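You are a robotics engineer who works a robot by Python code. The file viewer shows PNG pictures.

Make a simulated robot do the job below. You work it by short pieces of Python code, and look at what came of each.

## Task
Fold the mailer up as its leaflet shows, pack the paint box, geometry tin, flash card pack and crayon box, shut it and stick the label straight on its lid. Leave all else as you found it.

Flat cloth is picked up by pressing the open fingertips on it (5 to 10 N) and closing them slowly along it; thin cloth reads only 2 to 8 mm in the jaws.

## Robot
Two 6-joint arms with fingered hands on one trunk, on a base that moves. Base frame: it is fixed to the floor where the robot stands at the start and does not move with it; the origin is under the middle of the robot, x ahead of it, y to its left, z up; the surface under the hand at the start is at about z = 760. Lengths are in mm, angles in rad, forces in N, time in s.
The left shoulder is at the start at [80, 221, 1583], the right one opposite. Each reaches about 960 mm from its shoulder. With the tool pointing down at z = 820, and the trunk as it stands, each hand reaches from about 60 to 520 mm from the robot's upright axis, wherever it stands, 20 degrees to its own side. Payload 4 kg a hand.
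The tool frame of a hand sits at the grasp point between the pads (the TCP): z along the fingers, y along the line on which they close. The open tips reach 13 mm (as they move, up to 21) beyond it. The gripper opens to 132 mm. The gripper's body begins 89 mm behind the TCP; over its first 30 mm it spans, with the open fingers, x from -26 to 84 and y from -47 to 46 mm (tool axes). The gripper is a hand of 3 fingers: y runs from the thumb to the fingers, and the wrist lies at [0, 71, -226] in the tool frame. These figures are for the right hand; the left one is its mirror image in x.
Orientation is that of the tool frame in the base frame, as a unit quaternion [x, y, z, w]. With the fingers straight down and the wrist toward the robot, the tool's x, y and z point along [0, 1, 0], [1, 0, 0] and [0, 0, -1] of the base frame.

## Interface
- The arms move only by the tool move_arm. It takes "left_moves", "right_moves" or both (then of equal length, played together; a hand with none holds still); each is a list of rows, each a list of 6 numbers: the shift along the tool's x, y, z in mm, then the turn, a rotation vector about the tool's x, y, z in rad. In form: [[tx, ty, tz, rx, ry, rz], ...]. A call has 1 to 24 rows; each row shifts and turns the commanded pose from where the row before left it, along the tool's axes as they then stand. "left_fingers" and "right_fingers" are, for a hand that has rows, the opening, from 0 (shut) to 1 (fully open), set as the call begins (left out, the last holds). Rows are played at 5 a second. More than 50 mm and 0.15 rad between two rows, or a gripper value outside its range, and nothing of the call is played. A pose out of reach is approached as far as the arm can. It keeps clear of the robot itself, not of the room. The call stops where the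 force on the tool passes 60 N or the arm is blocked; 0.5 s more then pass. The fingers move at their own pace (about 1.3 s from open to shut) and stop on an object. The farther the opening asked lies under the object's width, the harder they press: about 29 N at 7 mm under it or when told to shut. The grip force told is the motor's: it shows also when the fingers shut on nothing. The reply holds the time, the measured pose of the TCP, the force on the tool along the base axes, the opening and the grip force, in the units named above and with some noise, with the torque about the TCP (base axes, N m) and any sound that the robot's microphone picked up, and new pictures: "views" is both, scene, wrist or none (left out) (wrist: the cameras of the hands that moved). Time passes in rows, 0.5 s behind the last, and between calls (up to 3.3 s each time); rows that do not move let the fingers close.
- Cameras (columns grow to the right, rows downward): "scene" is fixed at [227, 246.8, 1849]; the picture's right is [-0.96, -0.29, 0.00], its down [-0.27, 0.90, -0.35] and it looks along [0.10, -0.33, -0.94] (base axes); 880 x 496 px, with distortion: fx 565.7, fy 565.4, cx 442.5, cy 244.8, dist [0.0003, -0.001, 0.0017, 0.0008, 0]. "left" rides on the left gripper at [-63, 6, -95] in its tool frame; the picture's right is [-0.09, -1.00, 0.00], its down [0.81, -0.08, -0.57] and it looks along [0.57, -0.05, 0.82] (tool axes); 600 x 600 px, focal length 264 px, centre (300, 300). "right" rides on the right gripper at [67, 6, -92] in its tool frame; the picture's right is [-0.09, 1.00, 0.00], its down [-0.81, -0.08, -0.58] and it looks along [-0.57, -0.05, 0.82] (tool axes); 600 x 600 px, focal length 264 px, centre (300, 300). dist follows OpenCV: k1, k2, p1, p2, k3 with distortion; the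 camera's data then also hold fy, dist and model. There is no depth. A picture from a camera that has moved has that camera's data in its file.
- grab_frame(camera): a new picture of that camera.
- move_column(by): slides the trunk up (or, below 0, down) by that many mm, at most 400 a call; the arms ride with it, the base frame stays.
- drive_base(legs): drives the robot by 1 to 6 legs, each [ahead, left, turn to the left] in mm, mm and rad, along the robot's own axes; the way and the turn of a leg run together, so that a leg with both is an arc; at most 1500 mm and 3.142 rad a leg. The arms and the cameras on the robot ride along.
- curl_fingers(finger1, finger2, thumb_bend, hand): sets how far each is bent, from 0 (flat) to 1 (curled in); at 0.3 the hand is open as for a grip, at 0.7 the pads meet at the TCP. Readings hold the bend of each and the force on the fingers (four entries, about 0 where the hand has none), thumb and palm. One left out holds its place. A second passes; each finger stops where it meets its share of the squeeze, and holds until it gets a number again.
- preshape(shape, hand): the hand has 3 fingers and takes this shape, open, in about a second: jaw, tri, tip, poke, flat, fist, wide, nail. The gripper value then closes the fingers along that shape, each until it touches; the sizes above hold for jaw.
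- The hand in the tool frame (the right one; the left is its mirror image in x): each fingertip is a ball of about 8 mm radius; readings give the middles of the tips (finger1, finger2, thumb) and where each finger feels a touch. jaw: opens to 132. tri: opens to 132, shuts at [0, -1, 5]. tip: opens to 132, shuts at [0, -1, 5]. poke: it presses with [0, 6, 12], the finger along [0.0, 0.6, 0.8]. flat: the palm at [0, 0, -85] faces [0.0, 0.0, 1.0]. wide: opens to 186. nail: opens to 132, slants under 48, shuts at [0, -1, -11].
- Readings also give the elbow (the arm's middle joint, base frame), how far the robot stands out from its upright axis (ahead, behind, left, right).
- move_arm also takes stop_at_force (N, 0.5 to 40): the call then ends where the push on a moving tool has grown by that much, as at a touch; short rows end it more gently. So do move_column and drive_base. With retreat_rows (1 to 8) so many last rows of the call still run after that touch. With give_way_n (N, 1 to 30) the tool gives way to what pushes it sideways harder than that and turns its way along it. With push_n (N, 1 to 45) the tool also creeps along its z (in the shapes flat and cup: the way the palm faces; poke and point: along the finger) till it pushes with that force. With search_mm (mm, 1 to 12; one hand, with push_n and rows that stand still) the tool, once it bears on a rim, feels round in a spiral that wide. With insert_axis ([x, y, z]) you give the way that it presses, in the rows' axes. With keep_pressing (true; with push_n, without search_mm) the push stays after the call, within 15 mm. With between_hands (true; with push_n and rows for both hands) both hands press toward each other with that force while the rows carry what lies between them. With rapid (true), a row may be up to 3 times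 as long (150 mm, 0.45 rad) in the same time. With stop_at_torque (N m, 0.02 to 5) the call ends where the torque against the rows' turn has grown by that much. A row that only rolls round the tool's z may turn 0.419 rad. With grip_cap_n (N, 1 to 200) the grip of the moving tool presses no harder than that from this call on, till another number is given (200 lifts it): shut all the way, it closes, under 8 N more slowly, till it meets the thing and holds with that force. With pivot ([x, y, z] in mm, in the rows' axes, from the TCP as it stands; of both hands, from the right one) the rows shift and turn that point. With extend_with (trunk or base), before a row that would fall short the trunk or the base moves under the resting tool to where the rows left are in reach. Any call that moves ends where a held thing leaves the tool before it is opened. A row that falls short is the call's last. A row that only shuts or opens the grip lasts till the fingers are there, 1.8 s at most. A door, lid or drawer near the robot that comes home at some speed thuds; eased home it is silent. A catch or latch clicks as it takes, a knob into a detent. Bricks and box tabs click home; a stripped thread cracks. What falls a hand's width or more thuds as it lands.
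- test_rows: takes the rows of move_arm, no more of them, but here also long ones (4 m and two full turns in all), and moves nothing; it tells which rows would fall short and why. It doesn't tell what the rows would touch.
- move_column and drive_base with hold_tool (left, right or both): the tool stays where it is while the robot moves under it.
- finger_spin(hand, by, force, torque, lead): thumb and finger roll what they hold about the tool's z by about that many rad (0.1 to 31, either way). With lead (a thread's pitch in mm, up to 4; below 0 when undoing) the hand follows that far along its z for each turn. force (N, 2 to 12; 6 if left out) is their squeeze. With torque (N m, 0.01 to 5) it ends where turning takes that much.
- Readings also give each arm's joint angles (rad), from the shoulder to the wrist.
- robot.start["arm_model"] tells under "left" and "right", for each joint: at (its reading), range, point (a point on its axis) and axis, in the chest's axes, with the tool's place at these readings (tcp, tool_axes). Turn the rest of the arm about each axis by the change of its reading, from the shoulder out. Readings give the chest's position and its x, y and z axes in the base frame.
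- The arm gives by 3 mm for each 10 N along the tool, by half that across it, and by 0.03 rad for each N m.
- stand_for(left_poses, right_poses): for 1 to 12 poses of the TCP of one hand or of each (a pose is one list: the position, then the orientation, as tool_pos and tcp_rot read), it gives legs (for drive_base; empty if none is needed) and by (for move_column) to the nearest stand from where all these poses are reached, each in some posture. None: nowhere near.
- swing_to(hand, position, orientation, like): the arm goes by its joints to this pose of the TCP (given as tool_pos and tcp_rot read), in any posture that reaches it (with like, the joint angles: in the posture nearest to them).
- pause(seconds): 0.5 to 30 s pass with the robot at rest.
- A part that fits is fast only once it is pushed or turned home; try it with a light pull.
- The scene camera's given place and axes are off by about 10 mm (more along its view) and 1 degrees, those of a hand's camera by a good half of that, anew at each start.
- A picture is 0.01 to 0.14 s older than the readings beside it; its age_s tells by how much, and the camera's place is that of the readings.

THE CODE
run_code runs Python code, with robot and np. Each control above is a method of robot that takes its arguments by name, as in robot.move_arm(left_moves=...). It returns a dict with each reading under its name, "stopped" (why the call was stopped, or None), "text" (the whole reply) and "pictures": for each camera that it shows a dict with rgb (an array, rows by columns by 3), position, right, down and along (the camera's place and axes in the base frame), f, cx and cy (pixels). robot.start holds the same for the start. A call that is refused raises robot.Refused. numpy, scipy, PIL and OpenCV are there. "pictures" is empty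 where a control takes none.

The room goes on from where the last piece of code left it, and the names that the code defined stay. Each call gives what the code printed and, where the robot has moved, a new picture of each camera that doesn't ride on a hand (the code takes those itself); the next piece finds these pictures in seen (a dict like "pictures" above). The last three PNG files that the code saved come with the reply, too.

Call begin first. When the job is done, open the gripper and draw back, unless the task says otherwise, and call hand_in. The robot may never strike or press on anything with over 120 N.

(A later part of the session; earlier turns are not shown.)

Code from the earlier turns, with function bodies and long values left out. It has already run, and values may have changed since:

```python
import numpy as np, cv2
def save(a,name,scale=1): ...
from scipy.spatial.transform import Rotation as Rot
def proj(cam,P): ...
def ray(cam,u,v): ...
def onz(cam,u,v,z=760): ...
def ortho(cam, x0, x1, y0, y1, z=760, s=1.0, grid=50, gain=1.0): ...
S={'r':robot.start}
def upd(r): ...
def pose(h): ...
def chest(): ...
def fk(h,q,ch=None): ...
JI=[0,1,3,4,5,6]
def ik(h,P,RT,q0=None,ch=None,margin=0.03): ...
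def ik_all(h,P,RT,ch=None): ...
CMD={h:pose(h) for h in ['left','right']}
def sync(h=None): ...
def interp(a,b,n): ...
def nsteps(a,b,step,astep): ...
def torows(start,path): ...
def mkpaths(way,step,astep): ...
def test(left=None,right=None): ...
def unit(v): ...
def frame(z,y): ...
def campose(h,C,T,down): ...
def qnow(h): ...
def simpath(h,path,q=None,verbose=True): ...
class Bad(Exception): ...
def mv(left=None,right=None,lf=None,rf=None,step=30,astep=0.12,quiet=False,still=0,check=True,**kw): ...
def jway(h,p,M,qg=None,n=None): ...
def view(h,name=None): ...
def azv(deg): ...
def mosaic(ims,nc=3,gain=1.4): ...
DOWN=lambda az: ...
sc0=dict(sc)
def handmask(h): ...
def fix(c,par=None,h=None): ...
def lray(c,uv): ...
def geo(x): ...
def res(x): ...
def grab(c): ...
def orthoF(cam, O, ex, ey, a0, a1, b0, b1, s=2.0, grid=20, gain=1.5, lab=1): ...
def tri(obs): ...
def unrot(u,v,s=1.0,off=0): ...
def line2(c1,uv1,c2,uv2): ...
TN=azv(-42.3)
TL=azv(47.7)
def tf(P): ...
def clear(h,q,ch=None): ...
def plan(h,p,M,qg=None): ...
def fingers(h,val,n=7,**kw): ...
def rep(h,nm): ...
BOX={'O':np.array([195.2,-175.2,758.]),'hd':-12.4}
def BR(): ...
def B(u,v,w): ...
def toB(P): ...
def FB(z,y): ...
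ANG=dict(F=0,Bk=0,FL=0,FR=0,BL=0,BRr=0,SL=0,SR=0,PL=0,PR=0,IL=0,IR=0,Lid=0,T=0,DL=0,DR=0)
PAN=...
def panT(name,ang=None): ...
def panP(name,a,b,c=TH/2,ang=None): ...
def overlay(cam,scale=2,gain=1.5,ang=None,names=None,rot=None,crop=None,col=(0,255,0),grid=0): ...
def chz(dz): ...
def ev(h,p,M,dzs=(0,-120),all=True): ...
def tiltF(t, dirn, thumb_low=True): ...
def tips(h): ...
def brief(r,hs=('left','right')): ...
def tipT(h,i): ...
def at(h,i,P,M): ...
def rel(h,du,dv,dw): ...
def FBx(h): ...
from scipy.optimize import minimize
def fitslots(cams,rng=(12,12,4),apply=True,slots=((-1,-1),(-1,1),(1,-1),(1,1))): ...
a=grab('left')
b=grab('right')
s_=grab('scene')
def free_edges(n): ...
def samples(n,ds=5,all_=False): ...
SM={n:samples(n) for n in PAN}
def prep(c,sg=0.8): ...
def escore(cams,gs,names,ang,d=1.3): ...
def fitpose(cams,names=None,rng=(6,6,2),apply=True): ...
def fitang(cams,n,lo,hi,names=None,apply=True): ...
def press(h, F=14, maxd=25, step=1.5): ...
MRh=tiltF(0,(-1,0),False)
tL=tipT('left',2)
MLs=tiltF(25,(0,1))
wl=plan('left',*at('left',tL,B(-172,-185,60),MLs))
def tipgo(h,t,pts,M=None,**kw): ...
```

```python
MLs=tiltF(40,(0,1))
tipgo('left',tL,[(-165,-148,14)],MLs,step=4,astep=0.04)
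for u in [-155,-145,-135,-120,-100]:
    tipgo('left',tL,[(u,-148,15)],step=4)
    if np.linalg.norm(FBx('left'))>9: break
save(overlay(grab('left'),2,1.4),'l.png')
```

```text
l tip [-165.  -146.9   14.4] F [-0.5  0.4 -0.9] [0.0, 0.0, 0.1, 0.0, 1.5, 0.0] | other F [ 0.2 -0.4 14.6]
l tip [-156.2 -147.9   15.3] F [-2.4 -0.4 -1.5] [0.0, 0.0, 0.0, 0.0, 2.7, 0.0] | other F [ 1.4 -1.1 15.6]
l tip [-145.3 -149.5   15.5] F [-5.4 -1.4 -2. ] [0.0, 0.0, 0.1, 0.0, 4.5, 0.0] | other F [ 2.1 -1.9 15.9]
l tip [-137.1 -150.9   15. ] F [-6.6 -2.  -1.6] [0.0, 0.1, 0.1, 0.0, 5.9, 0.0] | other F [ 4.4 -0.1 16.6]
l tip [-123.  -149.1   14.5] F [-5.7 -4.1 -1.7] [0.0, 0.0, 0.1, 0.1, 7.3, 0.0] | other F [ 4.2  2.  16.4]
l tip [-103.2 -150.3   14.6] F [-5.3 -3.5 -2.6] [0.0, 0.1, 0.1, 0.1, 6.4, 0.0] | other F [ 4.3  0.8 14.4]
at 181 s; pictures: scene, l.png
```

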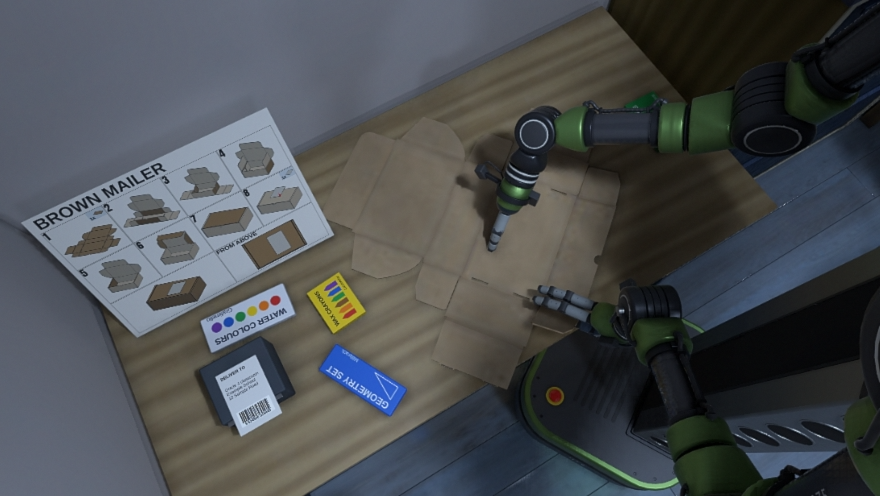

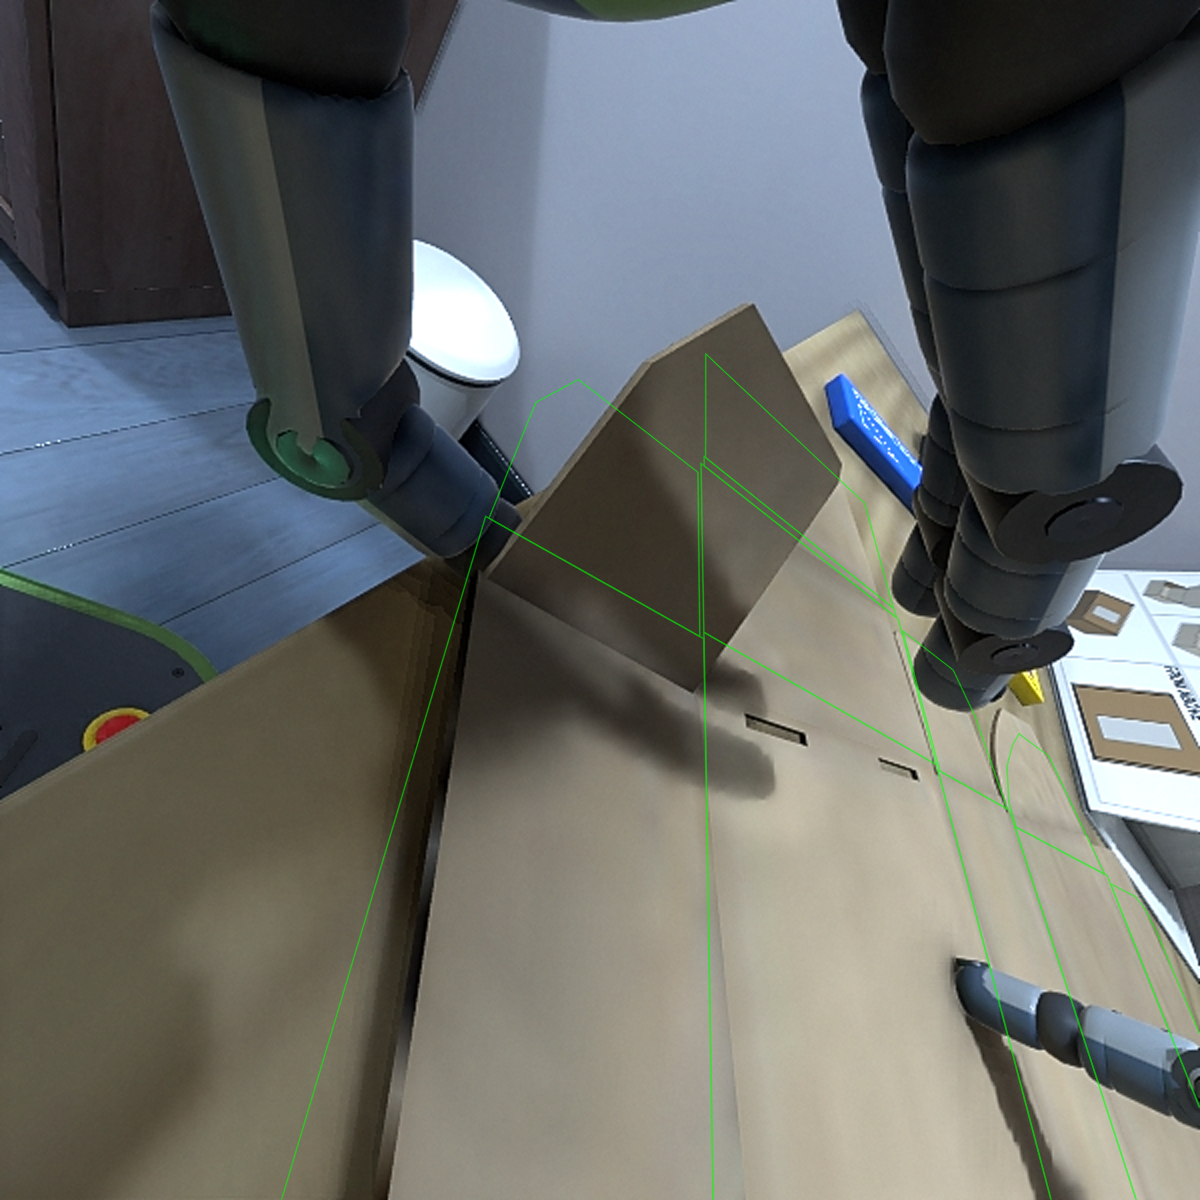

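```python
s_=grab('scene')
def shift_of(ref,cur,box):
    x0,y0,x1,y1=box; f=lambda c:c['rgb'][y0:y1,x0:x1].astype(np.float32).mean(2)
    A,B_=f(ref),f(cur); w=np.eye(2,3,dtype=np.float32)
    try: cc,w=cv2.findTransformECC(A,B_,w,cv2.MOTION_EUCLIDEAN)
    except Exception as e: return None
    c=np.array([(x1-x0)/2,(y1-y0)/2]); return round(cc,3),(w[:,:2]@c+w[:,2]-c).round(2),round(np.degrees(np.arctan2(w[1,0],w[0,0])),2)
print('leaflet right',shift_of(sc0,s_,(220,140,305,262)),'left',shift_of(sc0,s_,(60,205,200,310)))
names=[n for n in PAN if n not in('F','FL','FR')]
BOX['hd']+=9
fitpose([s_],names,rng=(24,24,4))
ims=[overlay(s_,3,1.6,crop=(280,100,650,410),names=names)]
save(ims[0],'s.png')
save(np.hstack([np.clip(c['rgb'][170:290,270:390]*1.6,0,255) for c in (sc0,s_)]),'c.png',5)
```

```text
leaflet right (0.981, array([-0.7 ,  0.89]), np.float32(0.16)) left (0.991, array([-0.95,  0.49]), np.float32(0.04))
pose fit [15.39  1.07 -2.47] [ 196.5 -192.7  759. ] -5.22
at 181 s; pictures: s.png, c.png
```

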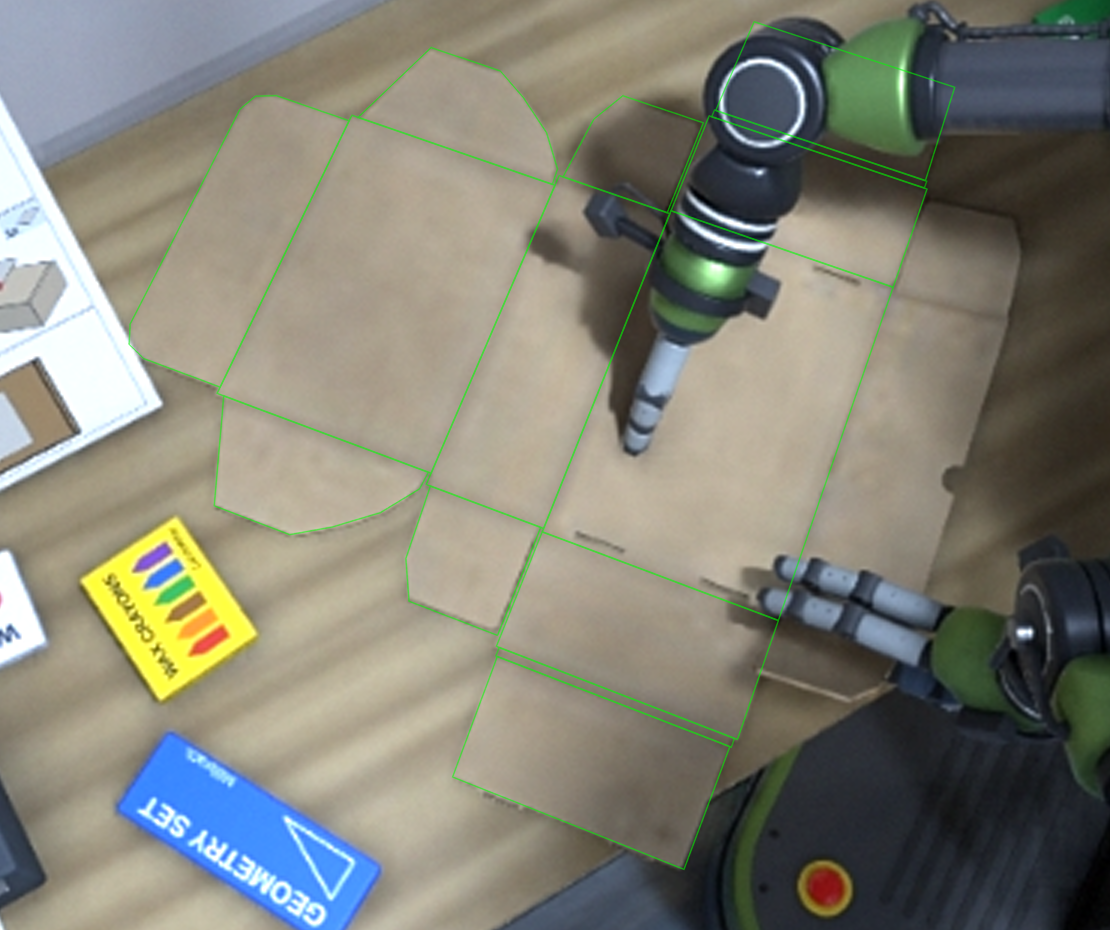

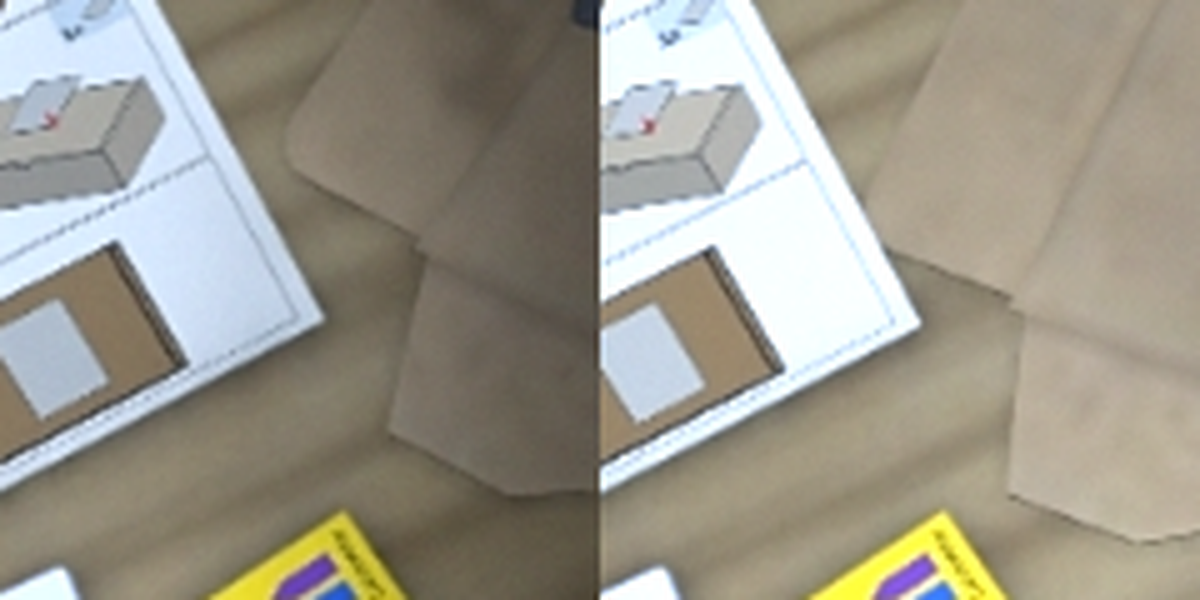

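```python
def tipB(h,t): return toB(CMD[h][0]+CMD[h][1]@t)
c=tipB('left',tL); print(c)
tipgo('left',tL,[c+np.array([-8,-5,0]),c+np.array([-20,-45,3])],step=4)
tipgo('left',tL,[c+np.array([0,-50,40])],step=10)
a=grab('left'); s_=grab('scene'); b=grab('right')
fitpose([s_,a],names,rng=(6,6,2))
fitang([a,s_,b],'F',-3,30,['F','FR']); fitang([a,s_,b],'FL',-3,70)
save(overlay(a,2,1.4),'l.png')
```

```text
[-131.51634815 -137.39794863   15.        ]
l tip [-152.6 -181.6   17.5] F [-0.3 -0.3 -0.9] [0.0, 0.1, 0.0, 0.0, 0.0, 0.1] | other F [ 2.2  0.8 16.4]
l tip [-133.  -187.2   55.5] F [-0.6 -1.2  0.8] [0.0, 0.1, 0.0, 0.0, 0.0, 0.1] | other F [ 3.6  0.7 14.8]
pose fit [-1.72  0.14 -0.28] [ 196.8 -191.   759. ] -5.51
F 2.5 score 118.9 median 80.4
FL 29.0 score 73.6 median 51.5
at 186 s; pictures: scene, l.png
```

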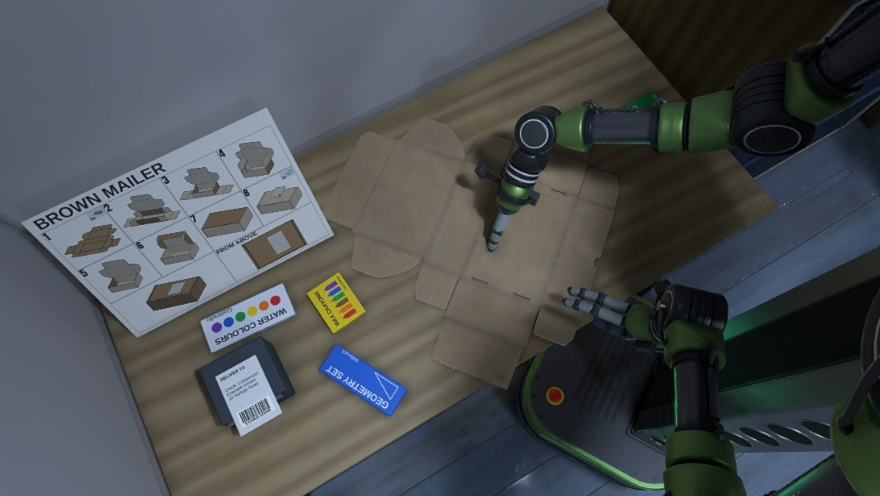

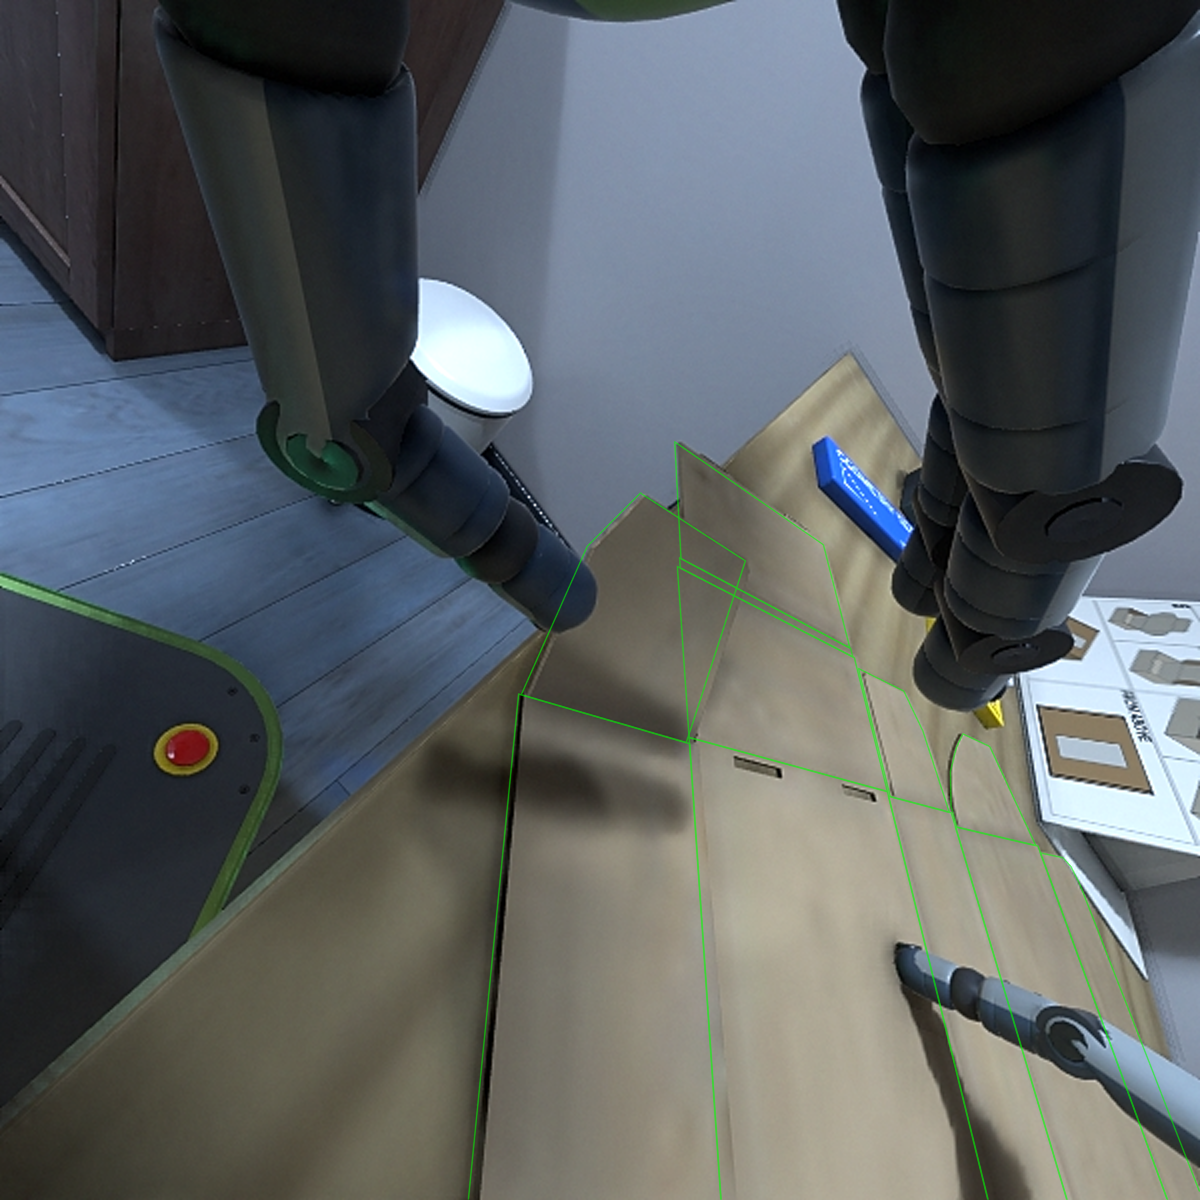

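```python
mv(left=[rel('left',-90,-20,90)],step=30,quiet=True)
mv(right=[rel('right',0,0,10)],step=4,quiet=True)
mv(right=[(B(0,0,60),tiltF(0,(-1,0),False))],step=15,quiet=True)
upd(robot.preshape(shape='wide',hand='right')); upd(robot.pause(seconds=2)); print(S['r']['right_fingertips'],S['r']['right_bend'])
zt=max(t[2] for t in S['r']['right_fingertips'])
mv(right=[B(0,0,zt+8+2+8)],step=10,still=2)
press('right',12); print(tips('right'))
save(overlay(grab('right'),1.5,1.2),'r.png')
```

```text
[[12.0, 101.6, -11.6], [-11.5, 101.7, -13.2], [0.0, -101.7, -12.9]] [0.04, 0.02, 0.23]
r B [0.4 0.4 7.2] err [0.4 0.4 0.8] F [0.4 0.  0.1] open 183.7 ff [0.0, 0.0, 0.0, 0.0, 0.0, 0.0] q [-0.35  0.04  1.13  0.76 -1.12  1.47]
press right [-0.6  2.3 -2.9] [-1.8 -1.4 12. ] [2.7, 2.7, 0.1, 0.0, 6.2, 0.0]
[[ 102.6   15.    10. ]
 [ 102.3   -9.7   10.9]
 [-102.3    2.7   11.6]]
at 200 s; pictures: scene, r.png
```

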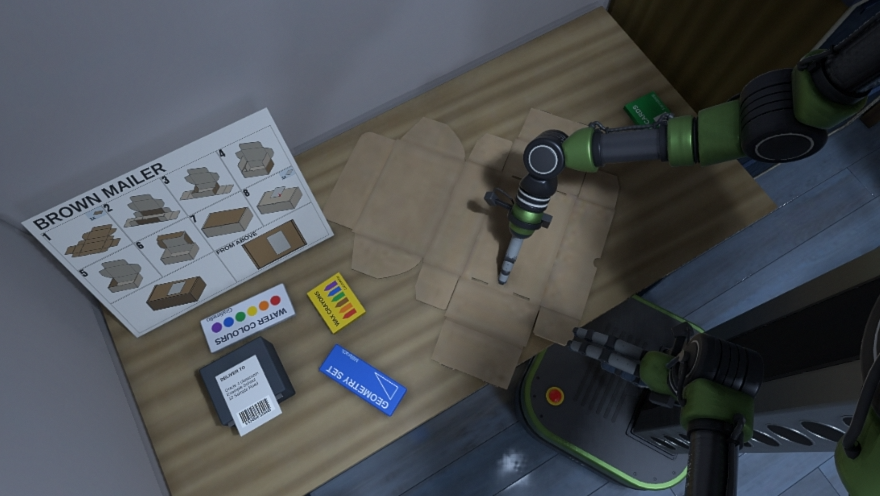

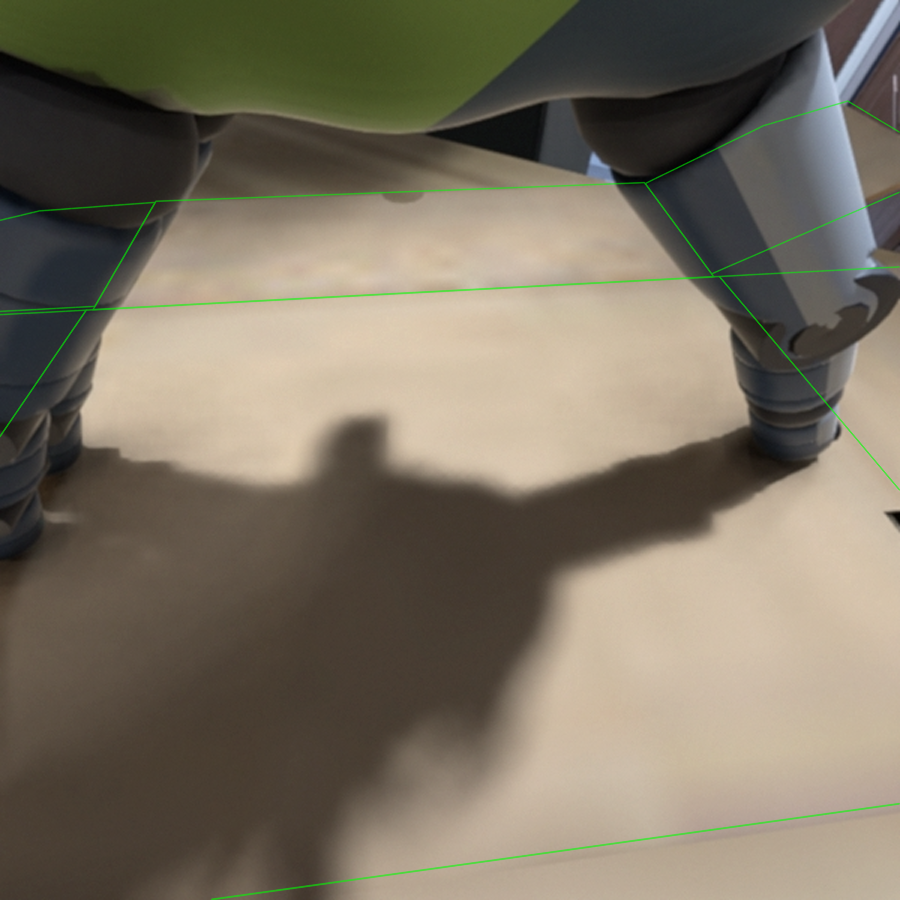

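```python
def dragto(h,O1,hd1,**kw):
    Rz=Rot.from_rotvec([0,0,np.radians(hd1-BOX['hd'])]).as_matrix(); O1=np.array([O1[0],O1[1],BOX['O'][2]])
    p,M=CMD[h]; r=mv(**{h:[(O1+Rz@(p-BOX['O']),Rz@M)]},step=5,astep=0.025,still=2,**kw)
    BOX['O']=O1; BOX['hd']=hd1
dragto('right',BOX['O']-45*TN,-8)
s_=grab('scene'); fitpose([s_],rng=(15,15,3))
```

```text
r B [-28.5 -33.8  -1.9] err [-1.6  2.2  5.1] F [ 0.8  2.  10.7] open 183.6 ff [2.6, 3.6, 0.1, 0.0, 5.6, 0.0] q [-0.46 -0.03  1.17  0.78 -1.    1.55]
pose fit [20.31 28.81  1.91] [ 189.2 -184.9  759. ] -6.09
at 203 s; pictures: scene
```

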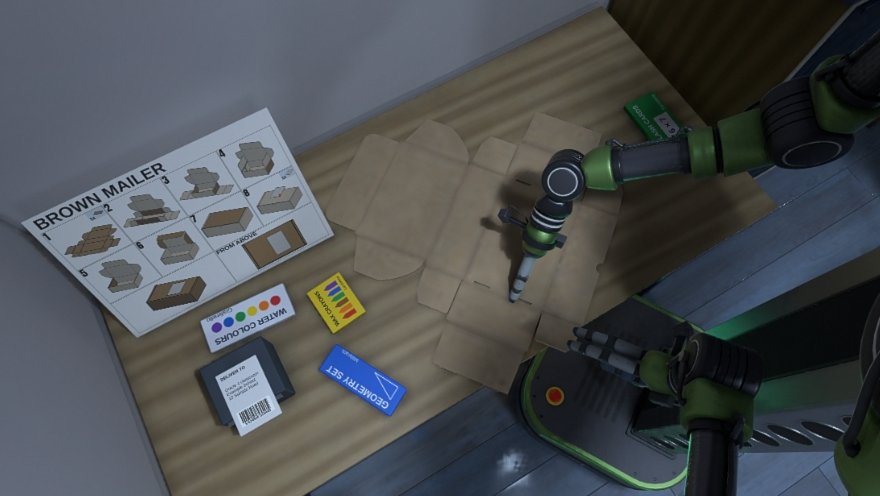

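```python
mv(right=[rel('right',0,0,10)],step=4,quiet=True)
mv(right=[B(0,0,90)],step=20,quiet=True)
ims=[]
for f,t in [(0,0),(0.15,0.15),(0.3,1.0),(1.0,0.3),(0.5,0.5)]:
    upd(robot.curl_fingers(finger1=f,finger2=f,thumb_bend=t,hand='left')); upd(robot.pause(seconds=3)); rep('left',str((f,t)))
    if t==1.0: upd(robot.curl_fingers(finger1=0.3,finger2=0.3,thumb_bend=0.3,hand='left')); upd(robot.pause(seconds=3))
upd(robot.preshape(shape='jaw',hand='left')); upd(robot.pause(seconds=2))
upd(robot.preshape(shape='poke',hand='left')); upd(robot.pause(seconds=3)); rep('left','poke')
upd(robot.preshape(shape='jaw',hand='left')); upd(robot.pause(seconds=2))
save(mosaic(ims,3,1.5),'m.png',0.8)
```

```text
(0, 0) 192.6 [0.01, 0.0, 0.07] [[-12.5, 102.4, -13.2], [11.4, 103.3, -13.2], [-0.2, -104.1, -14.5]]
(0.15, 0.15) 165.4 [0.15, 0.15, 0.05] [[-12.6, 90.3, -3.6], [11.8, 90.5, -2.6], [-0.2, -91.2, -4.4]]
(0.3, 1.0) 42.7 [0.3, 0.3, 1.0] [[-12.4, 74.0, 5.3], [12.6, 74.0, 5.1], [-0.1, 27.1, -24.5]]
(1.0, 0.3) 57.7 [1.0, 1.0, 0.29] [[-12.3, -21.9, -44.1], [11.7, -21.9, -44.1], [0.2, -75.2, 3.3]]
(0.5, 0.5) 68.7 [0.5, 0.5, 0.5] [[-12.3, 40.9, 4.9], [12.6, 41.4, 4.8], [-0.4, -42.5, 3.9]]
poke 0.0 [0.74, 0.75, 0.75] [[-12.0, 14.6, -22.0], [11.8, 14.3, -21.2], [0.0, 26.9, -14.5]]
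at 243 s; pictures: scene, m.png
```

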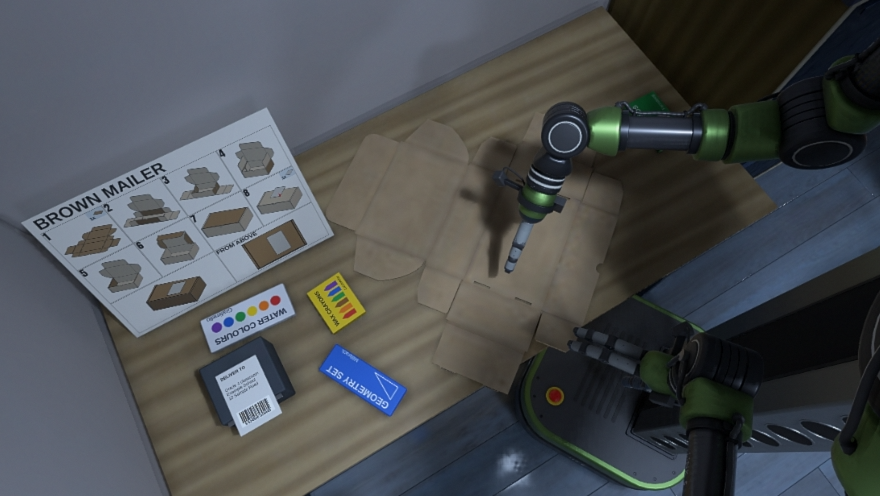

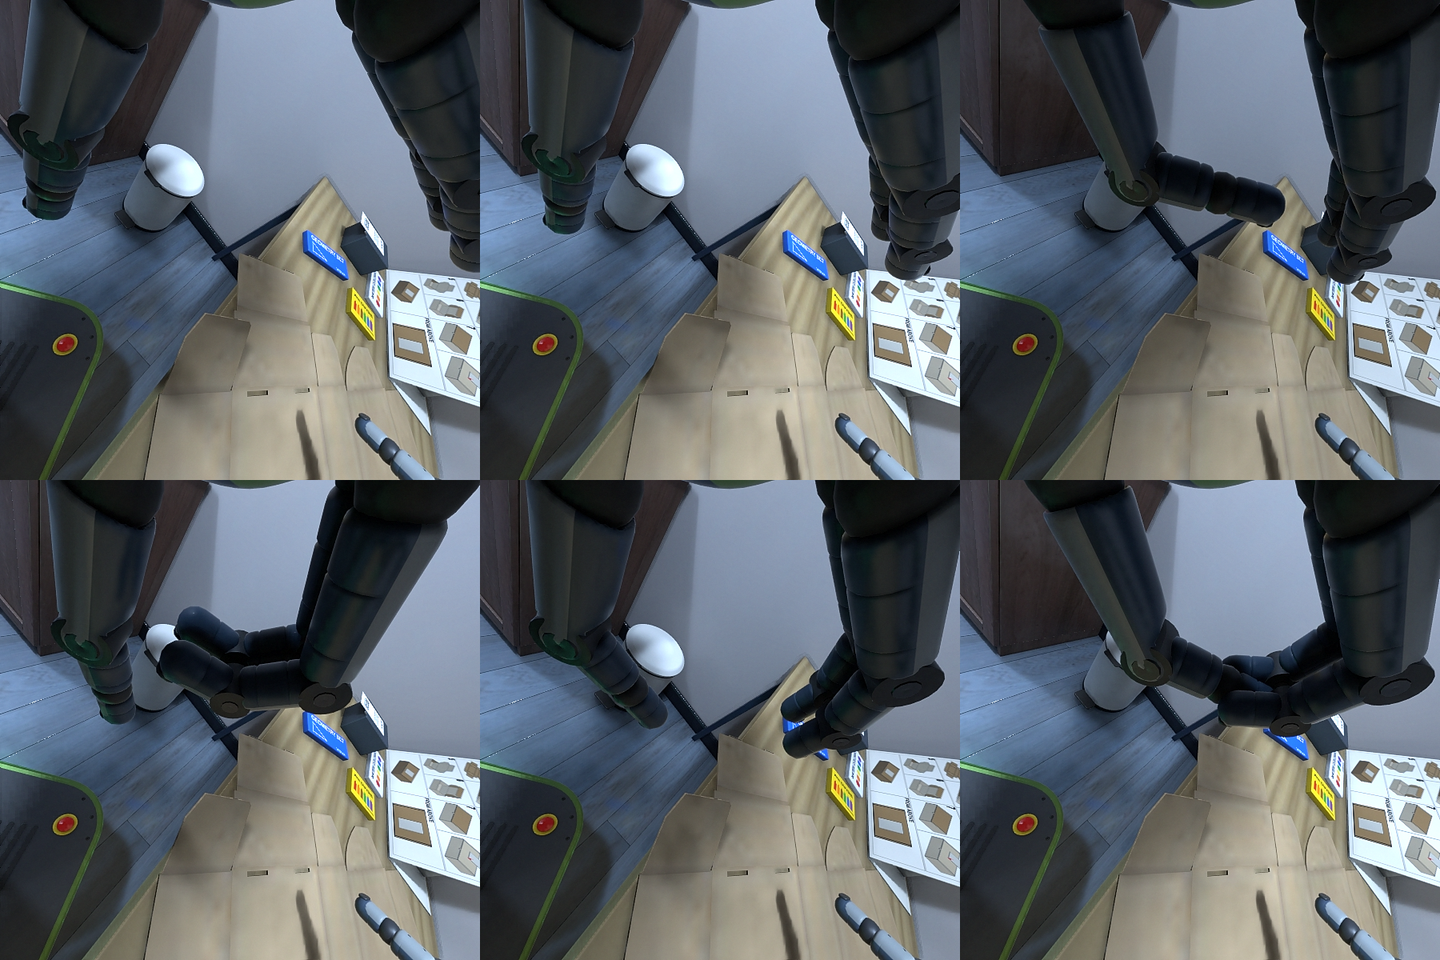

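```python
upd(robot.curl_fingers(finger1=1.0,finger2=1.0,thumb_bend=0.0,hand='right')); upd(robot.pause(seconds=3.5)); print(S['r']['right_fingertips'])
MK=tiltF(8,(-1,0),False)
kn=np.array([0,30,-28.])
mv(right=[at('right',kn,B(0,10,30),MK)],step=15,still=2); print(tips('right'))
press('right',10,maxd=30); print(tips('right'), toB(pose('right')[0]+pose('right')[1]@kn))
save(overlay(grab('right'),1.5,1.2),'r.png')
```

```text
[[12.5, -21.8, -44.3], [-11.4, -21.4, -44.6], [0.5, -101.8, -13.0]]
r B [-33.7  10.3   4.4] err [-0.1  0.3 -2. ] F [ 0.2 -0.2  1.6] open 72.1 ff [0.0, 0.0, 0.1, 0.0, 0.0, 0.0] q [-0.37  0.07  1.04  0.95 -1.09  1.37]
[[ -49.2   22.7   51.3]
 [ -48.8   -1.2   51.5]
 [-132.8   10.8   31.3]]
press right [-34.2  11.4 -19.8] [-0.6 -1.5  9.9] [6.0, 3.2, 0.1, 0.1, 0.0, 0.0]
[[ -50.6   23.2   28.5]
 [ -49.5   -0.9   27.5]
 [-136.8   10.8   12.5]] [-0.48730427 11.17210311  3.64942011]
at 258 s; pictures: scene, r.png
```

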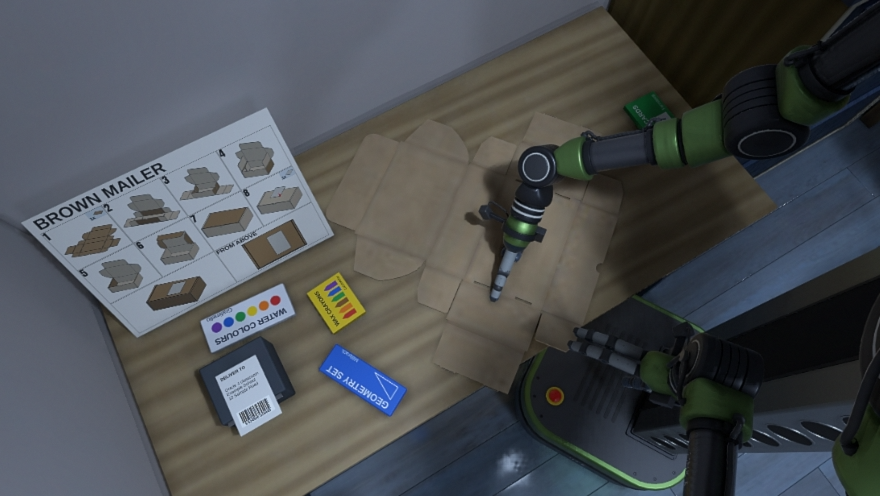

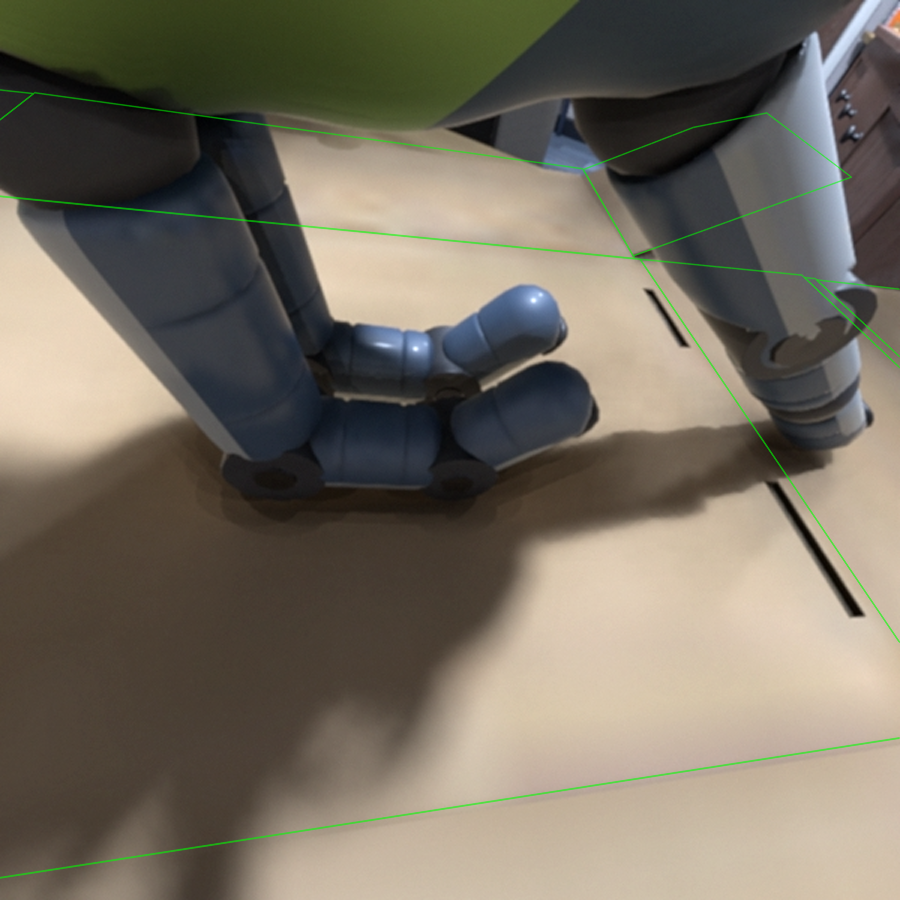

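```python
dragto('right',BOX['O']-40*TN,-9)
s_=grab('scene'); fitpose([s_],rng=(15,15,3))
```

```text
r B [-43.6   3.7 -16.5] err [13.1 24.2  5.1] F [ 0.6 -0.7  1.5] open 70.0 ff [0.0, 0.0, 0.0, 0.0, 1.1, 0.0] q [-0.37  0.1   0.91  1.05 -1.01  1.27]
  >> ['stopped in row 5 (right hand): the held thing left the tool; the commanded pose is now the measured one']
pose fit [21.3  31.23  3.22] [ 187.2 -183.9  759. ] -5.78
at 260 s; pictures: scene
```

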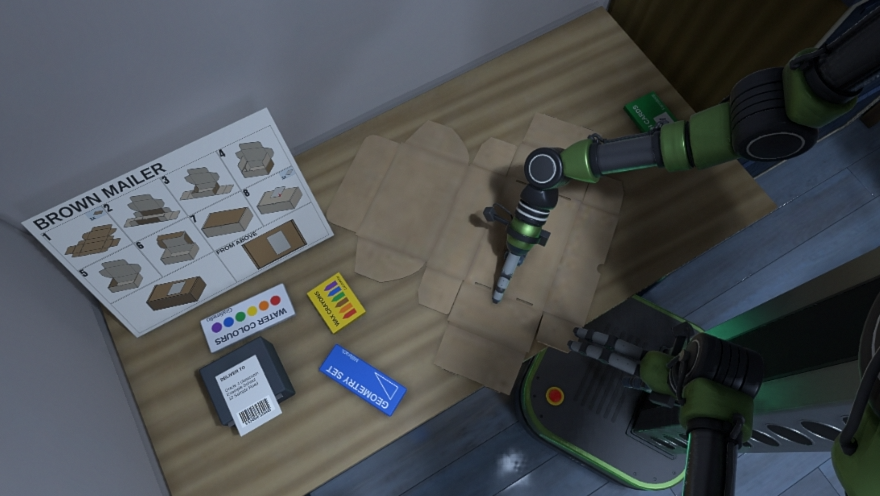

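```python
print(S['r']['text'])
save(overlay(s_,3,1.6,crop=(280,100,650,410)),'s.png')
save(overlay(grab('left'),1.5,1.4),'l.png')
```

```text
time_s: 259.8
left_tool_pos: [19.8, 45.9, 913.4]
left_tcp_rot: [0.729, 0.593, 0.215, 0.266]
left_ft_force: [0.1, 0.5, -0.4]
left_torque: [0.0, -0.02, -0.01]
left_opening: 131.7
left_grip_force: 0.0
left_shape: jaw
left_bend: [0.3, 0.3, 0.29]
left_finger forces: [0.0, 0.1, 0.0, 0.1, 0.0, 0.0]
left_fingertips: [[-12.2, 73.9, 5.1], [11.9, 72.8, 4.5], [0.6, -75.4, 4.6]]
left_joint angles: [-1.449, -0.859, 0.0, 2.157, 0.0, -1.295, 1.456]
left_elbow: [-39.0, 383.0, 1258.6]
right_tool_pos: [197.5, -141.9, 742.5]
right_tcp_rot: [0.993, -0.07, 0.006, -0.092]
right_ft_force: [-0.8, -0.5, 1.5]
right_torque: [0.15, -0.1, 0.09]
right_opening: 70.0
right_grip_force: 0.4
right_shape: fingers
right_bend: [1.0, 1.0, 0.05]
right_finger forces: [0.0, 0.0, 0.0, 0.0, 1.1, 0.0]
right_fingertips: [[12.1, -21.7, -44.1], [-11.9, -21.7, -43.1], [0.5, -99.3, -11.6]]
right_touch: [-, -, [0.8, -97.1, -2.7]]
right_joint angles: [-0.374, 0.099, 0.0, 0.913, 1.054, -1.014, 1.269]
right_elbow: [-85.2, -294.9, 1165.4]
right joints allow a turn about the tool's z of: [0.873, -4.887]
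trunk travel left (down, up): [-787.0, 53.0]
robot x, y, heading: [-188.8, -75.6, -0.217]
stands out: [485.0, 290.0, 551.0, 312.0]
chest position: [-188.2, -72.4, 1534.2]
chest axes: [[0.9768, -0.2141, -0.0008], [0.2141, 0.9768, -0.001], [0.001, 0.0008, 1.0]]
stopped in row 5 (right hand): the held thing left the tool; the commanded pose is now the measured one
at 260 s; pictures: s.png, l.png
```

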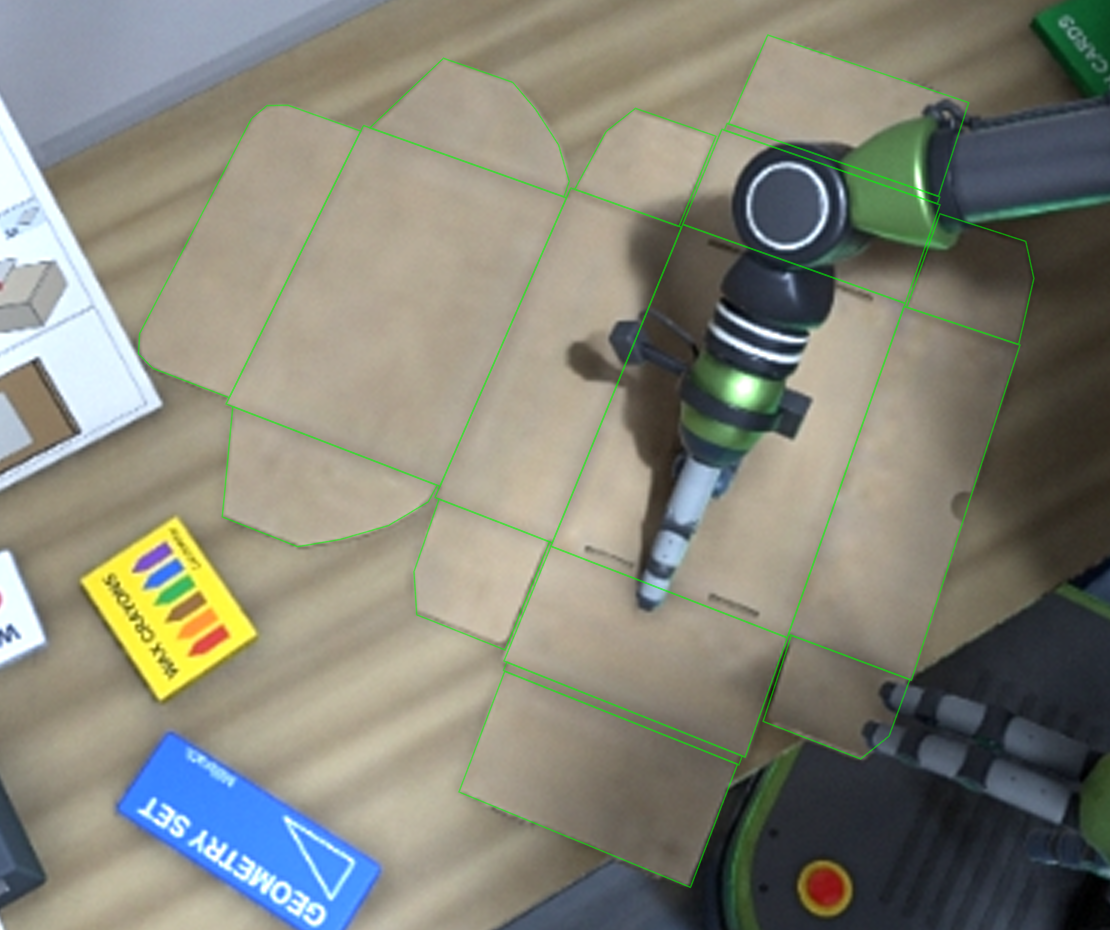

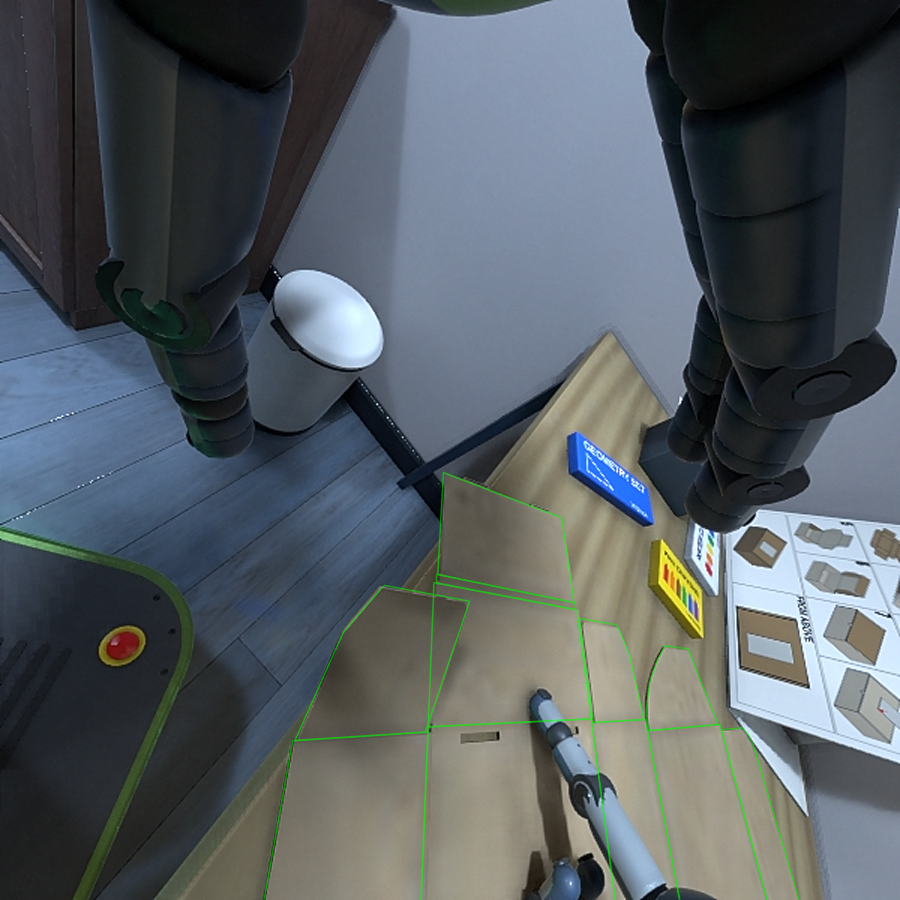

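```python
mv(right=[rel('right',0,0,15)],step=5,quiet=True)
mv(right=[(B(150,-20,200),tiltF(0,(-1,0),False))],step=30,quiet=True)
upd(robot.preshape(shape='jaw',hand='right'))
mv(left=[rel('left',-20,30,90)],step=30,quiet=True)
r=upd(robot.move_column(by=-100)); sync()
MP=tiltF(55,(1,0),False)
Pp=panP('FL',-125.5-62,-120)+np.array([0,0,3])
print(toB(Pp))
wl=plan('left',Pp-MP[:,2]*60,MP,[0.3,0,0,1.3,1.2,-1.2,1.5]); print([toB(x[0]).round() for x in wl])
O1=np.r_[(184*TN-30*TL)[:2],759]; Rz=Rot.from_rotvec([0,0,np.radians(-42.3-BOX['hd'])]).as_matrix()
ev('left',O1+Rz@(Pp-BOX['O']),Rz@MP,(0,))
```

```text
[-179.72642184 -118.65271231   35.68712443]
sols []
Traceback (most recent call last):
  File "code49", line 10, in <module>
    wl=plan('left',Pp-MP[:,2]*60,MP,[0.3,0,0,1.3,1.2,-1.2,1.5]); print([toB(x[0]).round() for x in wl])
  File "code24", line 6, in plan
    w=jway(h,np.array(p,float),M,qg); qs=simpath(h,w)
  File "code7", line 45, in jway
    if not sols: raise Bad('no ik')
                 ^^^^^^^^^^^^^^^^^^
Bad: no ik
at 268 s; pictures: scene
```

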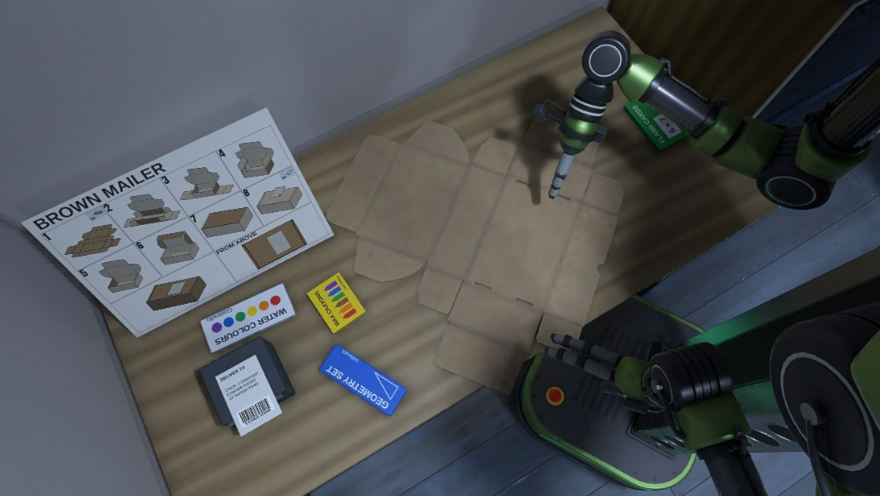

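```python
MP=tiltF(55,(1,0),True)
ev('left',Pp-MP[:,2]*60,MP,(0,))
O1=np.r_[(184*TN-30*TL)[:2],759]; Rz=Rot.from_rotvec([0,0,np.radians(-42.3-BOX['hd'])]).as_matrix()
ev('left',O1+Rz@(Pp-BOX['O']),Rz@MP,(0,))
print(qnow('left')[JI],toB(pose('left')[0]))
wl=plan('left',Pp-MP[:,2]*60,MP,[0.3,0,0,1.3,-0.3,-1.5,-1.5]); print([toB(x[0]).round() for x in wl])
```

```text
left [-229. -119.   70.] 0 [([0.62, -0.5, 1.97, 0.23, -1.6, -2.09], 494)]
left [-246.  -63.   36.] 0 [([0.37, -0.15, 1.61, 0.16, -1.66, -2.47], 45)]
[-0.812 -0.97   2.454  0.    -1.482  0.82 ] [-230.35396285 -160.68451027  146.2       ]
left clear 494 leftwall2 zmin 829 q [ 0.62 -0.5   1.97  0.23 -1.6  -2.09]
[array([-224., -159.,  141.]), array([-218., -157.,  135.]), array([-212., -154.,  130.]), array([-206., -152.,  125.]), array([-200., -150.,  120.]), array([-195., -147.,  115.]), array([-190., -145.,  111.]), array([-186., -143.,  107.]), array([-182., -140.,  103.]), array([-178., -138.,   99.]), array([-175., -135.,   96.]), array([-173., -133.,   93.]), array([-171., -131.,   91.]), array([-170., -128.,   88.]), array([-169., -126.,   86.]), array([-169., -124.,   84.]), array([-170., -122.,   82.]), array([-172., -120.,   81.]), array([-174., -119.,   80.]), array([-177., -117.,   78.]), array([-181., -116.,   77.]), array([-186., -115.,   76.]), array([-191., -115.,   75.]), array([-197., -115.,   74.]), array([-204., -115.,   73.]), array([-212., -116.,   72.]), array([-220., -117.,   71.]), array([-229., -119.,   70.])]
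at 268 s; pictures: none, as the robot has not moved
```

```python
def setf(h,val,n=8,tol=2.5,**kw):
    last=None
    for i in range(4):
        r=fingers(h,val,n,**kw); o=r[h+'_opening']
        if abs(o-val*132)<tol or (last is not None and abs(o-last)<1): break
        last=o
    print('fingers',h,o,r[h+'_grip_force'],r[h+'_finger forces']); return r
setf('left',0.27)
wl=plan('left',Pp-MP[:,2]*60+np.array([0,0,45]),MP,[0.3,0,0,1.3,-0.3,-1.5,-1.5])
mv(left=wl,step=48,astep=0.145,quiet=True)
mv(left=[Pp-MP[:,2]*55],step=20,quiet=True)
mv(left=[Pp],step=8,stop_at_force=4,still=2)
print(tips('left'))
save(overlay(grab('left'),1.5,1.4),'l.png')
```

```text
fingers left 34.0 0.0 [0.0, 0.0, 0.1, 0.1, 0.1, 0.1]
left clear 494 leftwall2 zmin 869 q [ 0.62 -0.52  2.12  0.23 -1.72 -2.06]
l B [-176.1 -116.5  111.7] err [21.1 -2.5 -1.6] F [-0.9  0.2  0.8] open 34.0 ff [0.0, 0.0, 0.0, 0.0, 0.1, 0.0] q [ 0.18 -0.67  2.23  0.16 -1.65 -1.16]
  >> ["left hand out of reach, approached as far as the arm can: row 20 (row 20: the arm would meet the robot's body; short by 3.0 mm and 0.052 rad)"]
Traceback (most recent call last):
  File "code51", line 11, in <module>
    mv(left=wl,step=48,astep=0.145,quiet=True)
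    ~~^^^^^^^^^^^^^^^^^^^^^^^^^^^^^^^^^^^^^^^^
  File "code7", line 38, in mv
    if bad: raise Bad('reach')
            ^^^^^^^^^^^^^^^^^^
Bad: reach
at 275 s; pictures: scene
```

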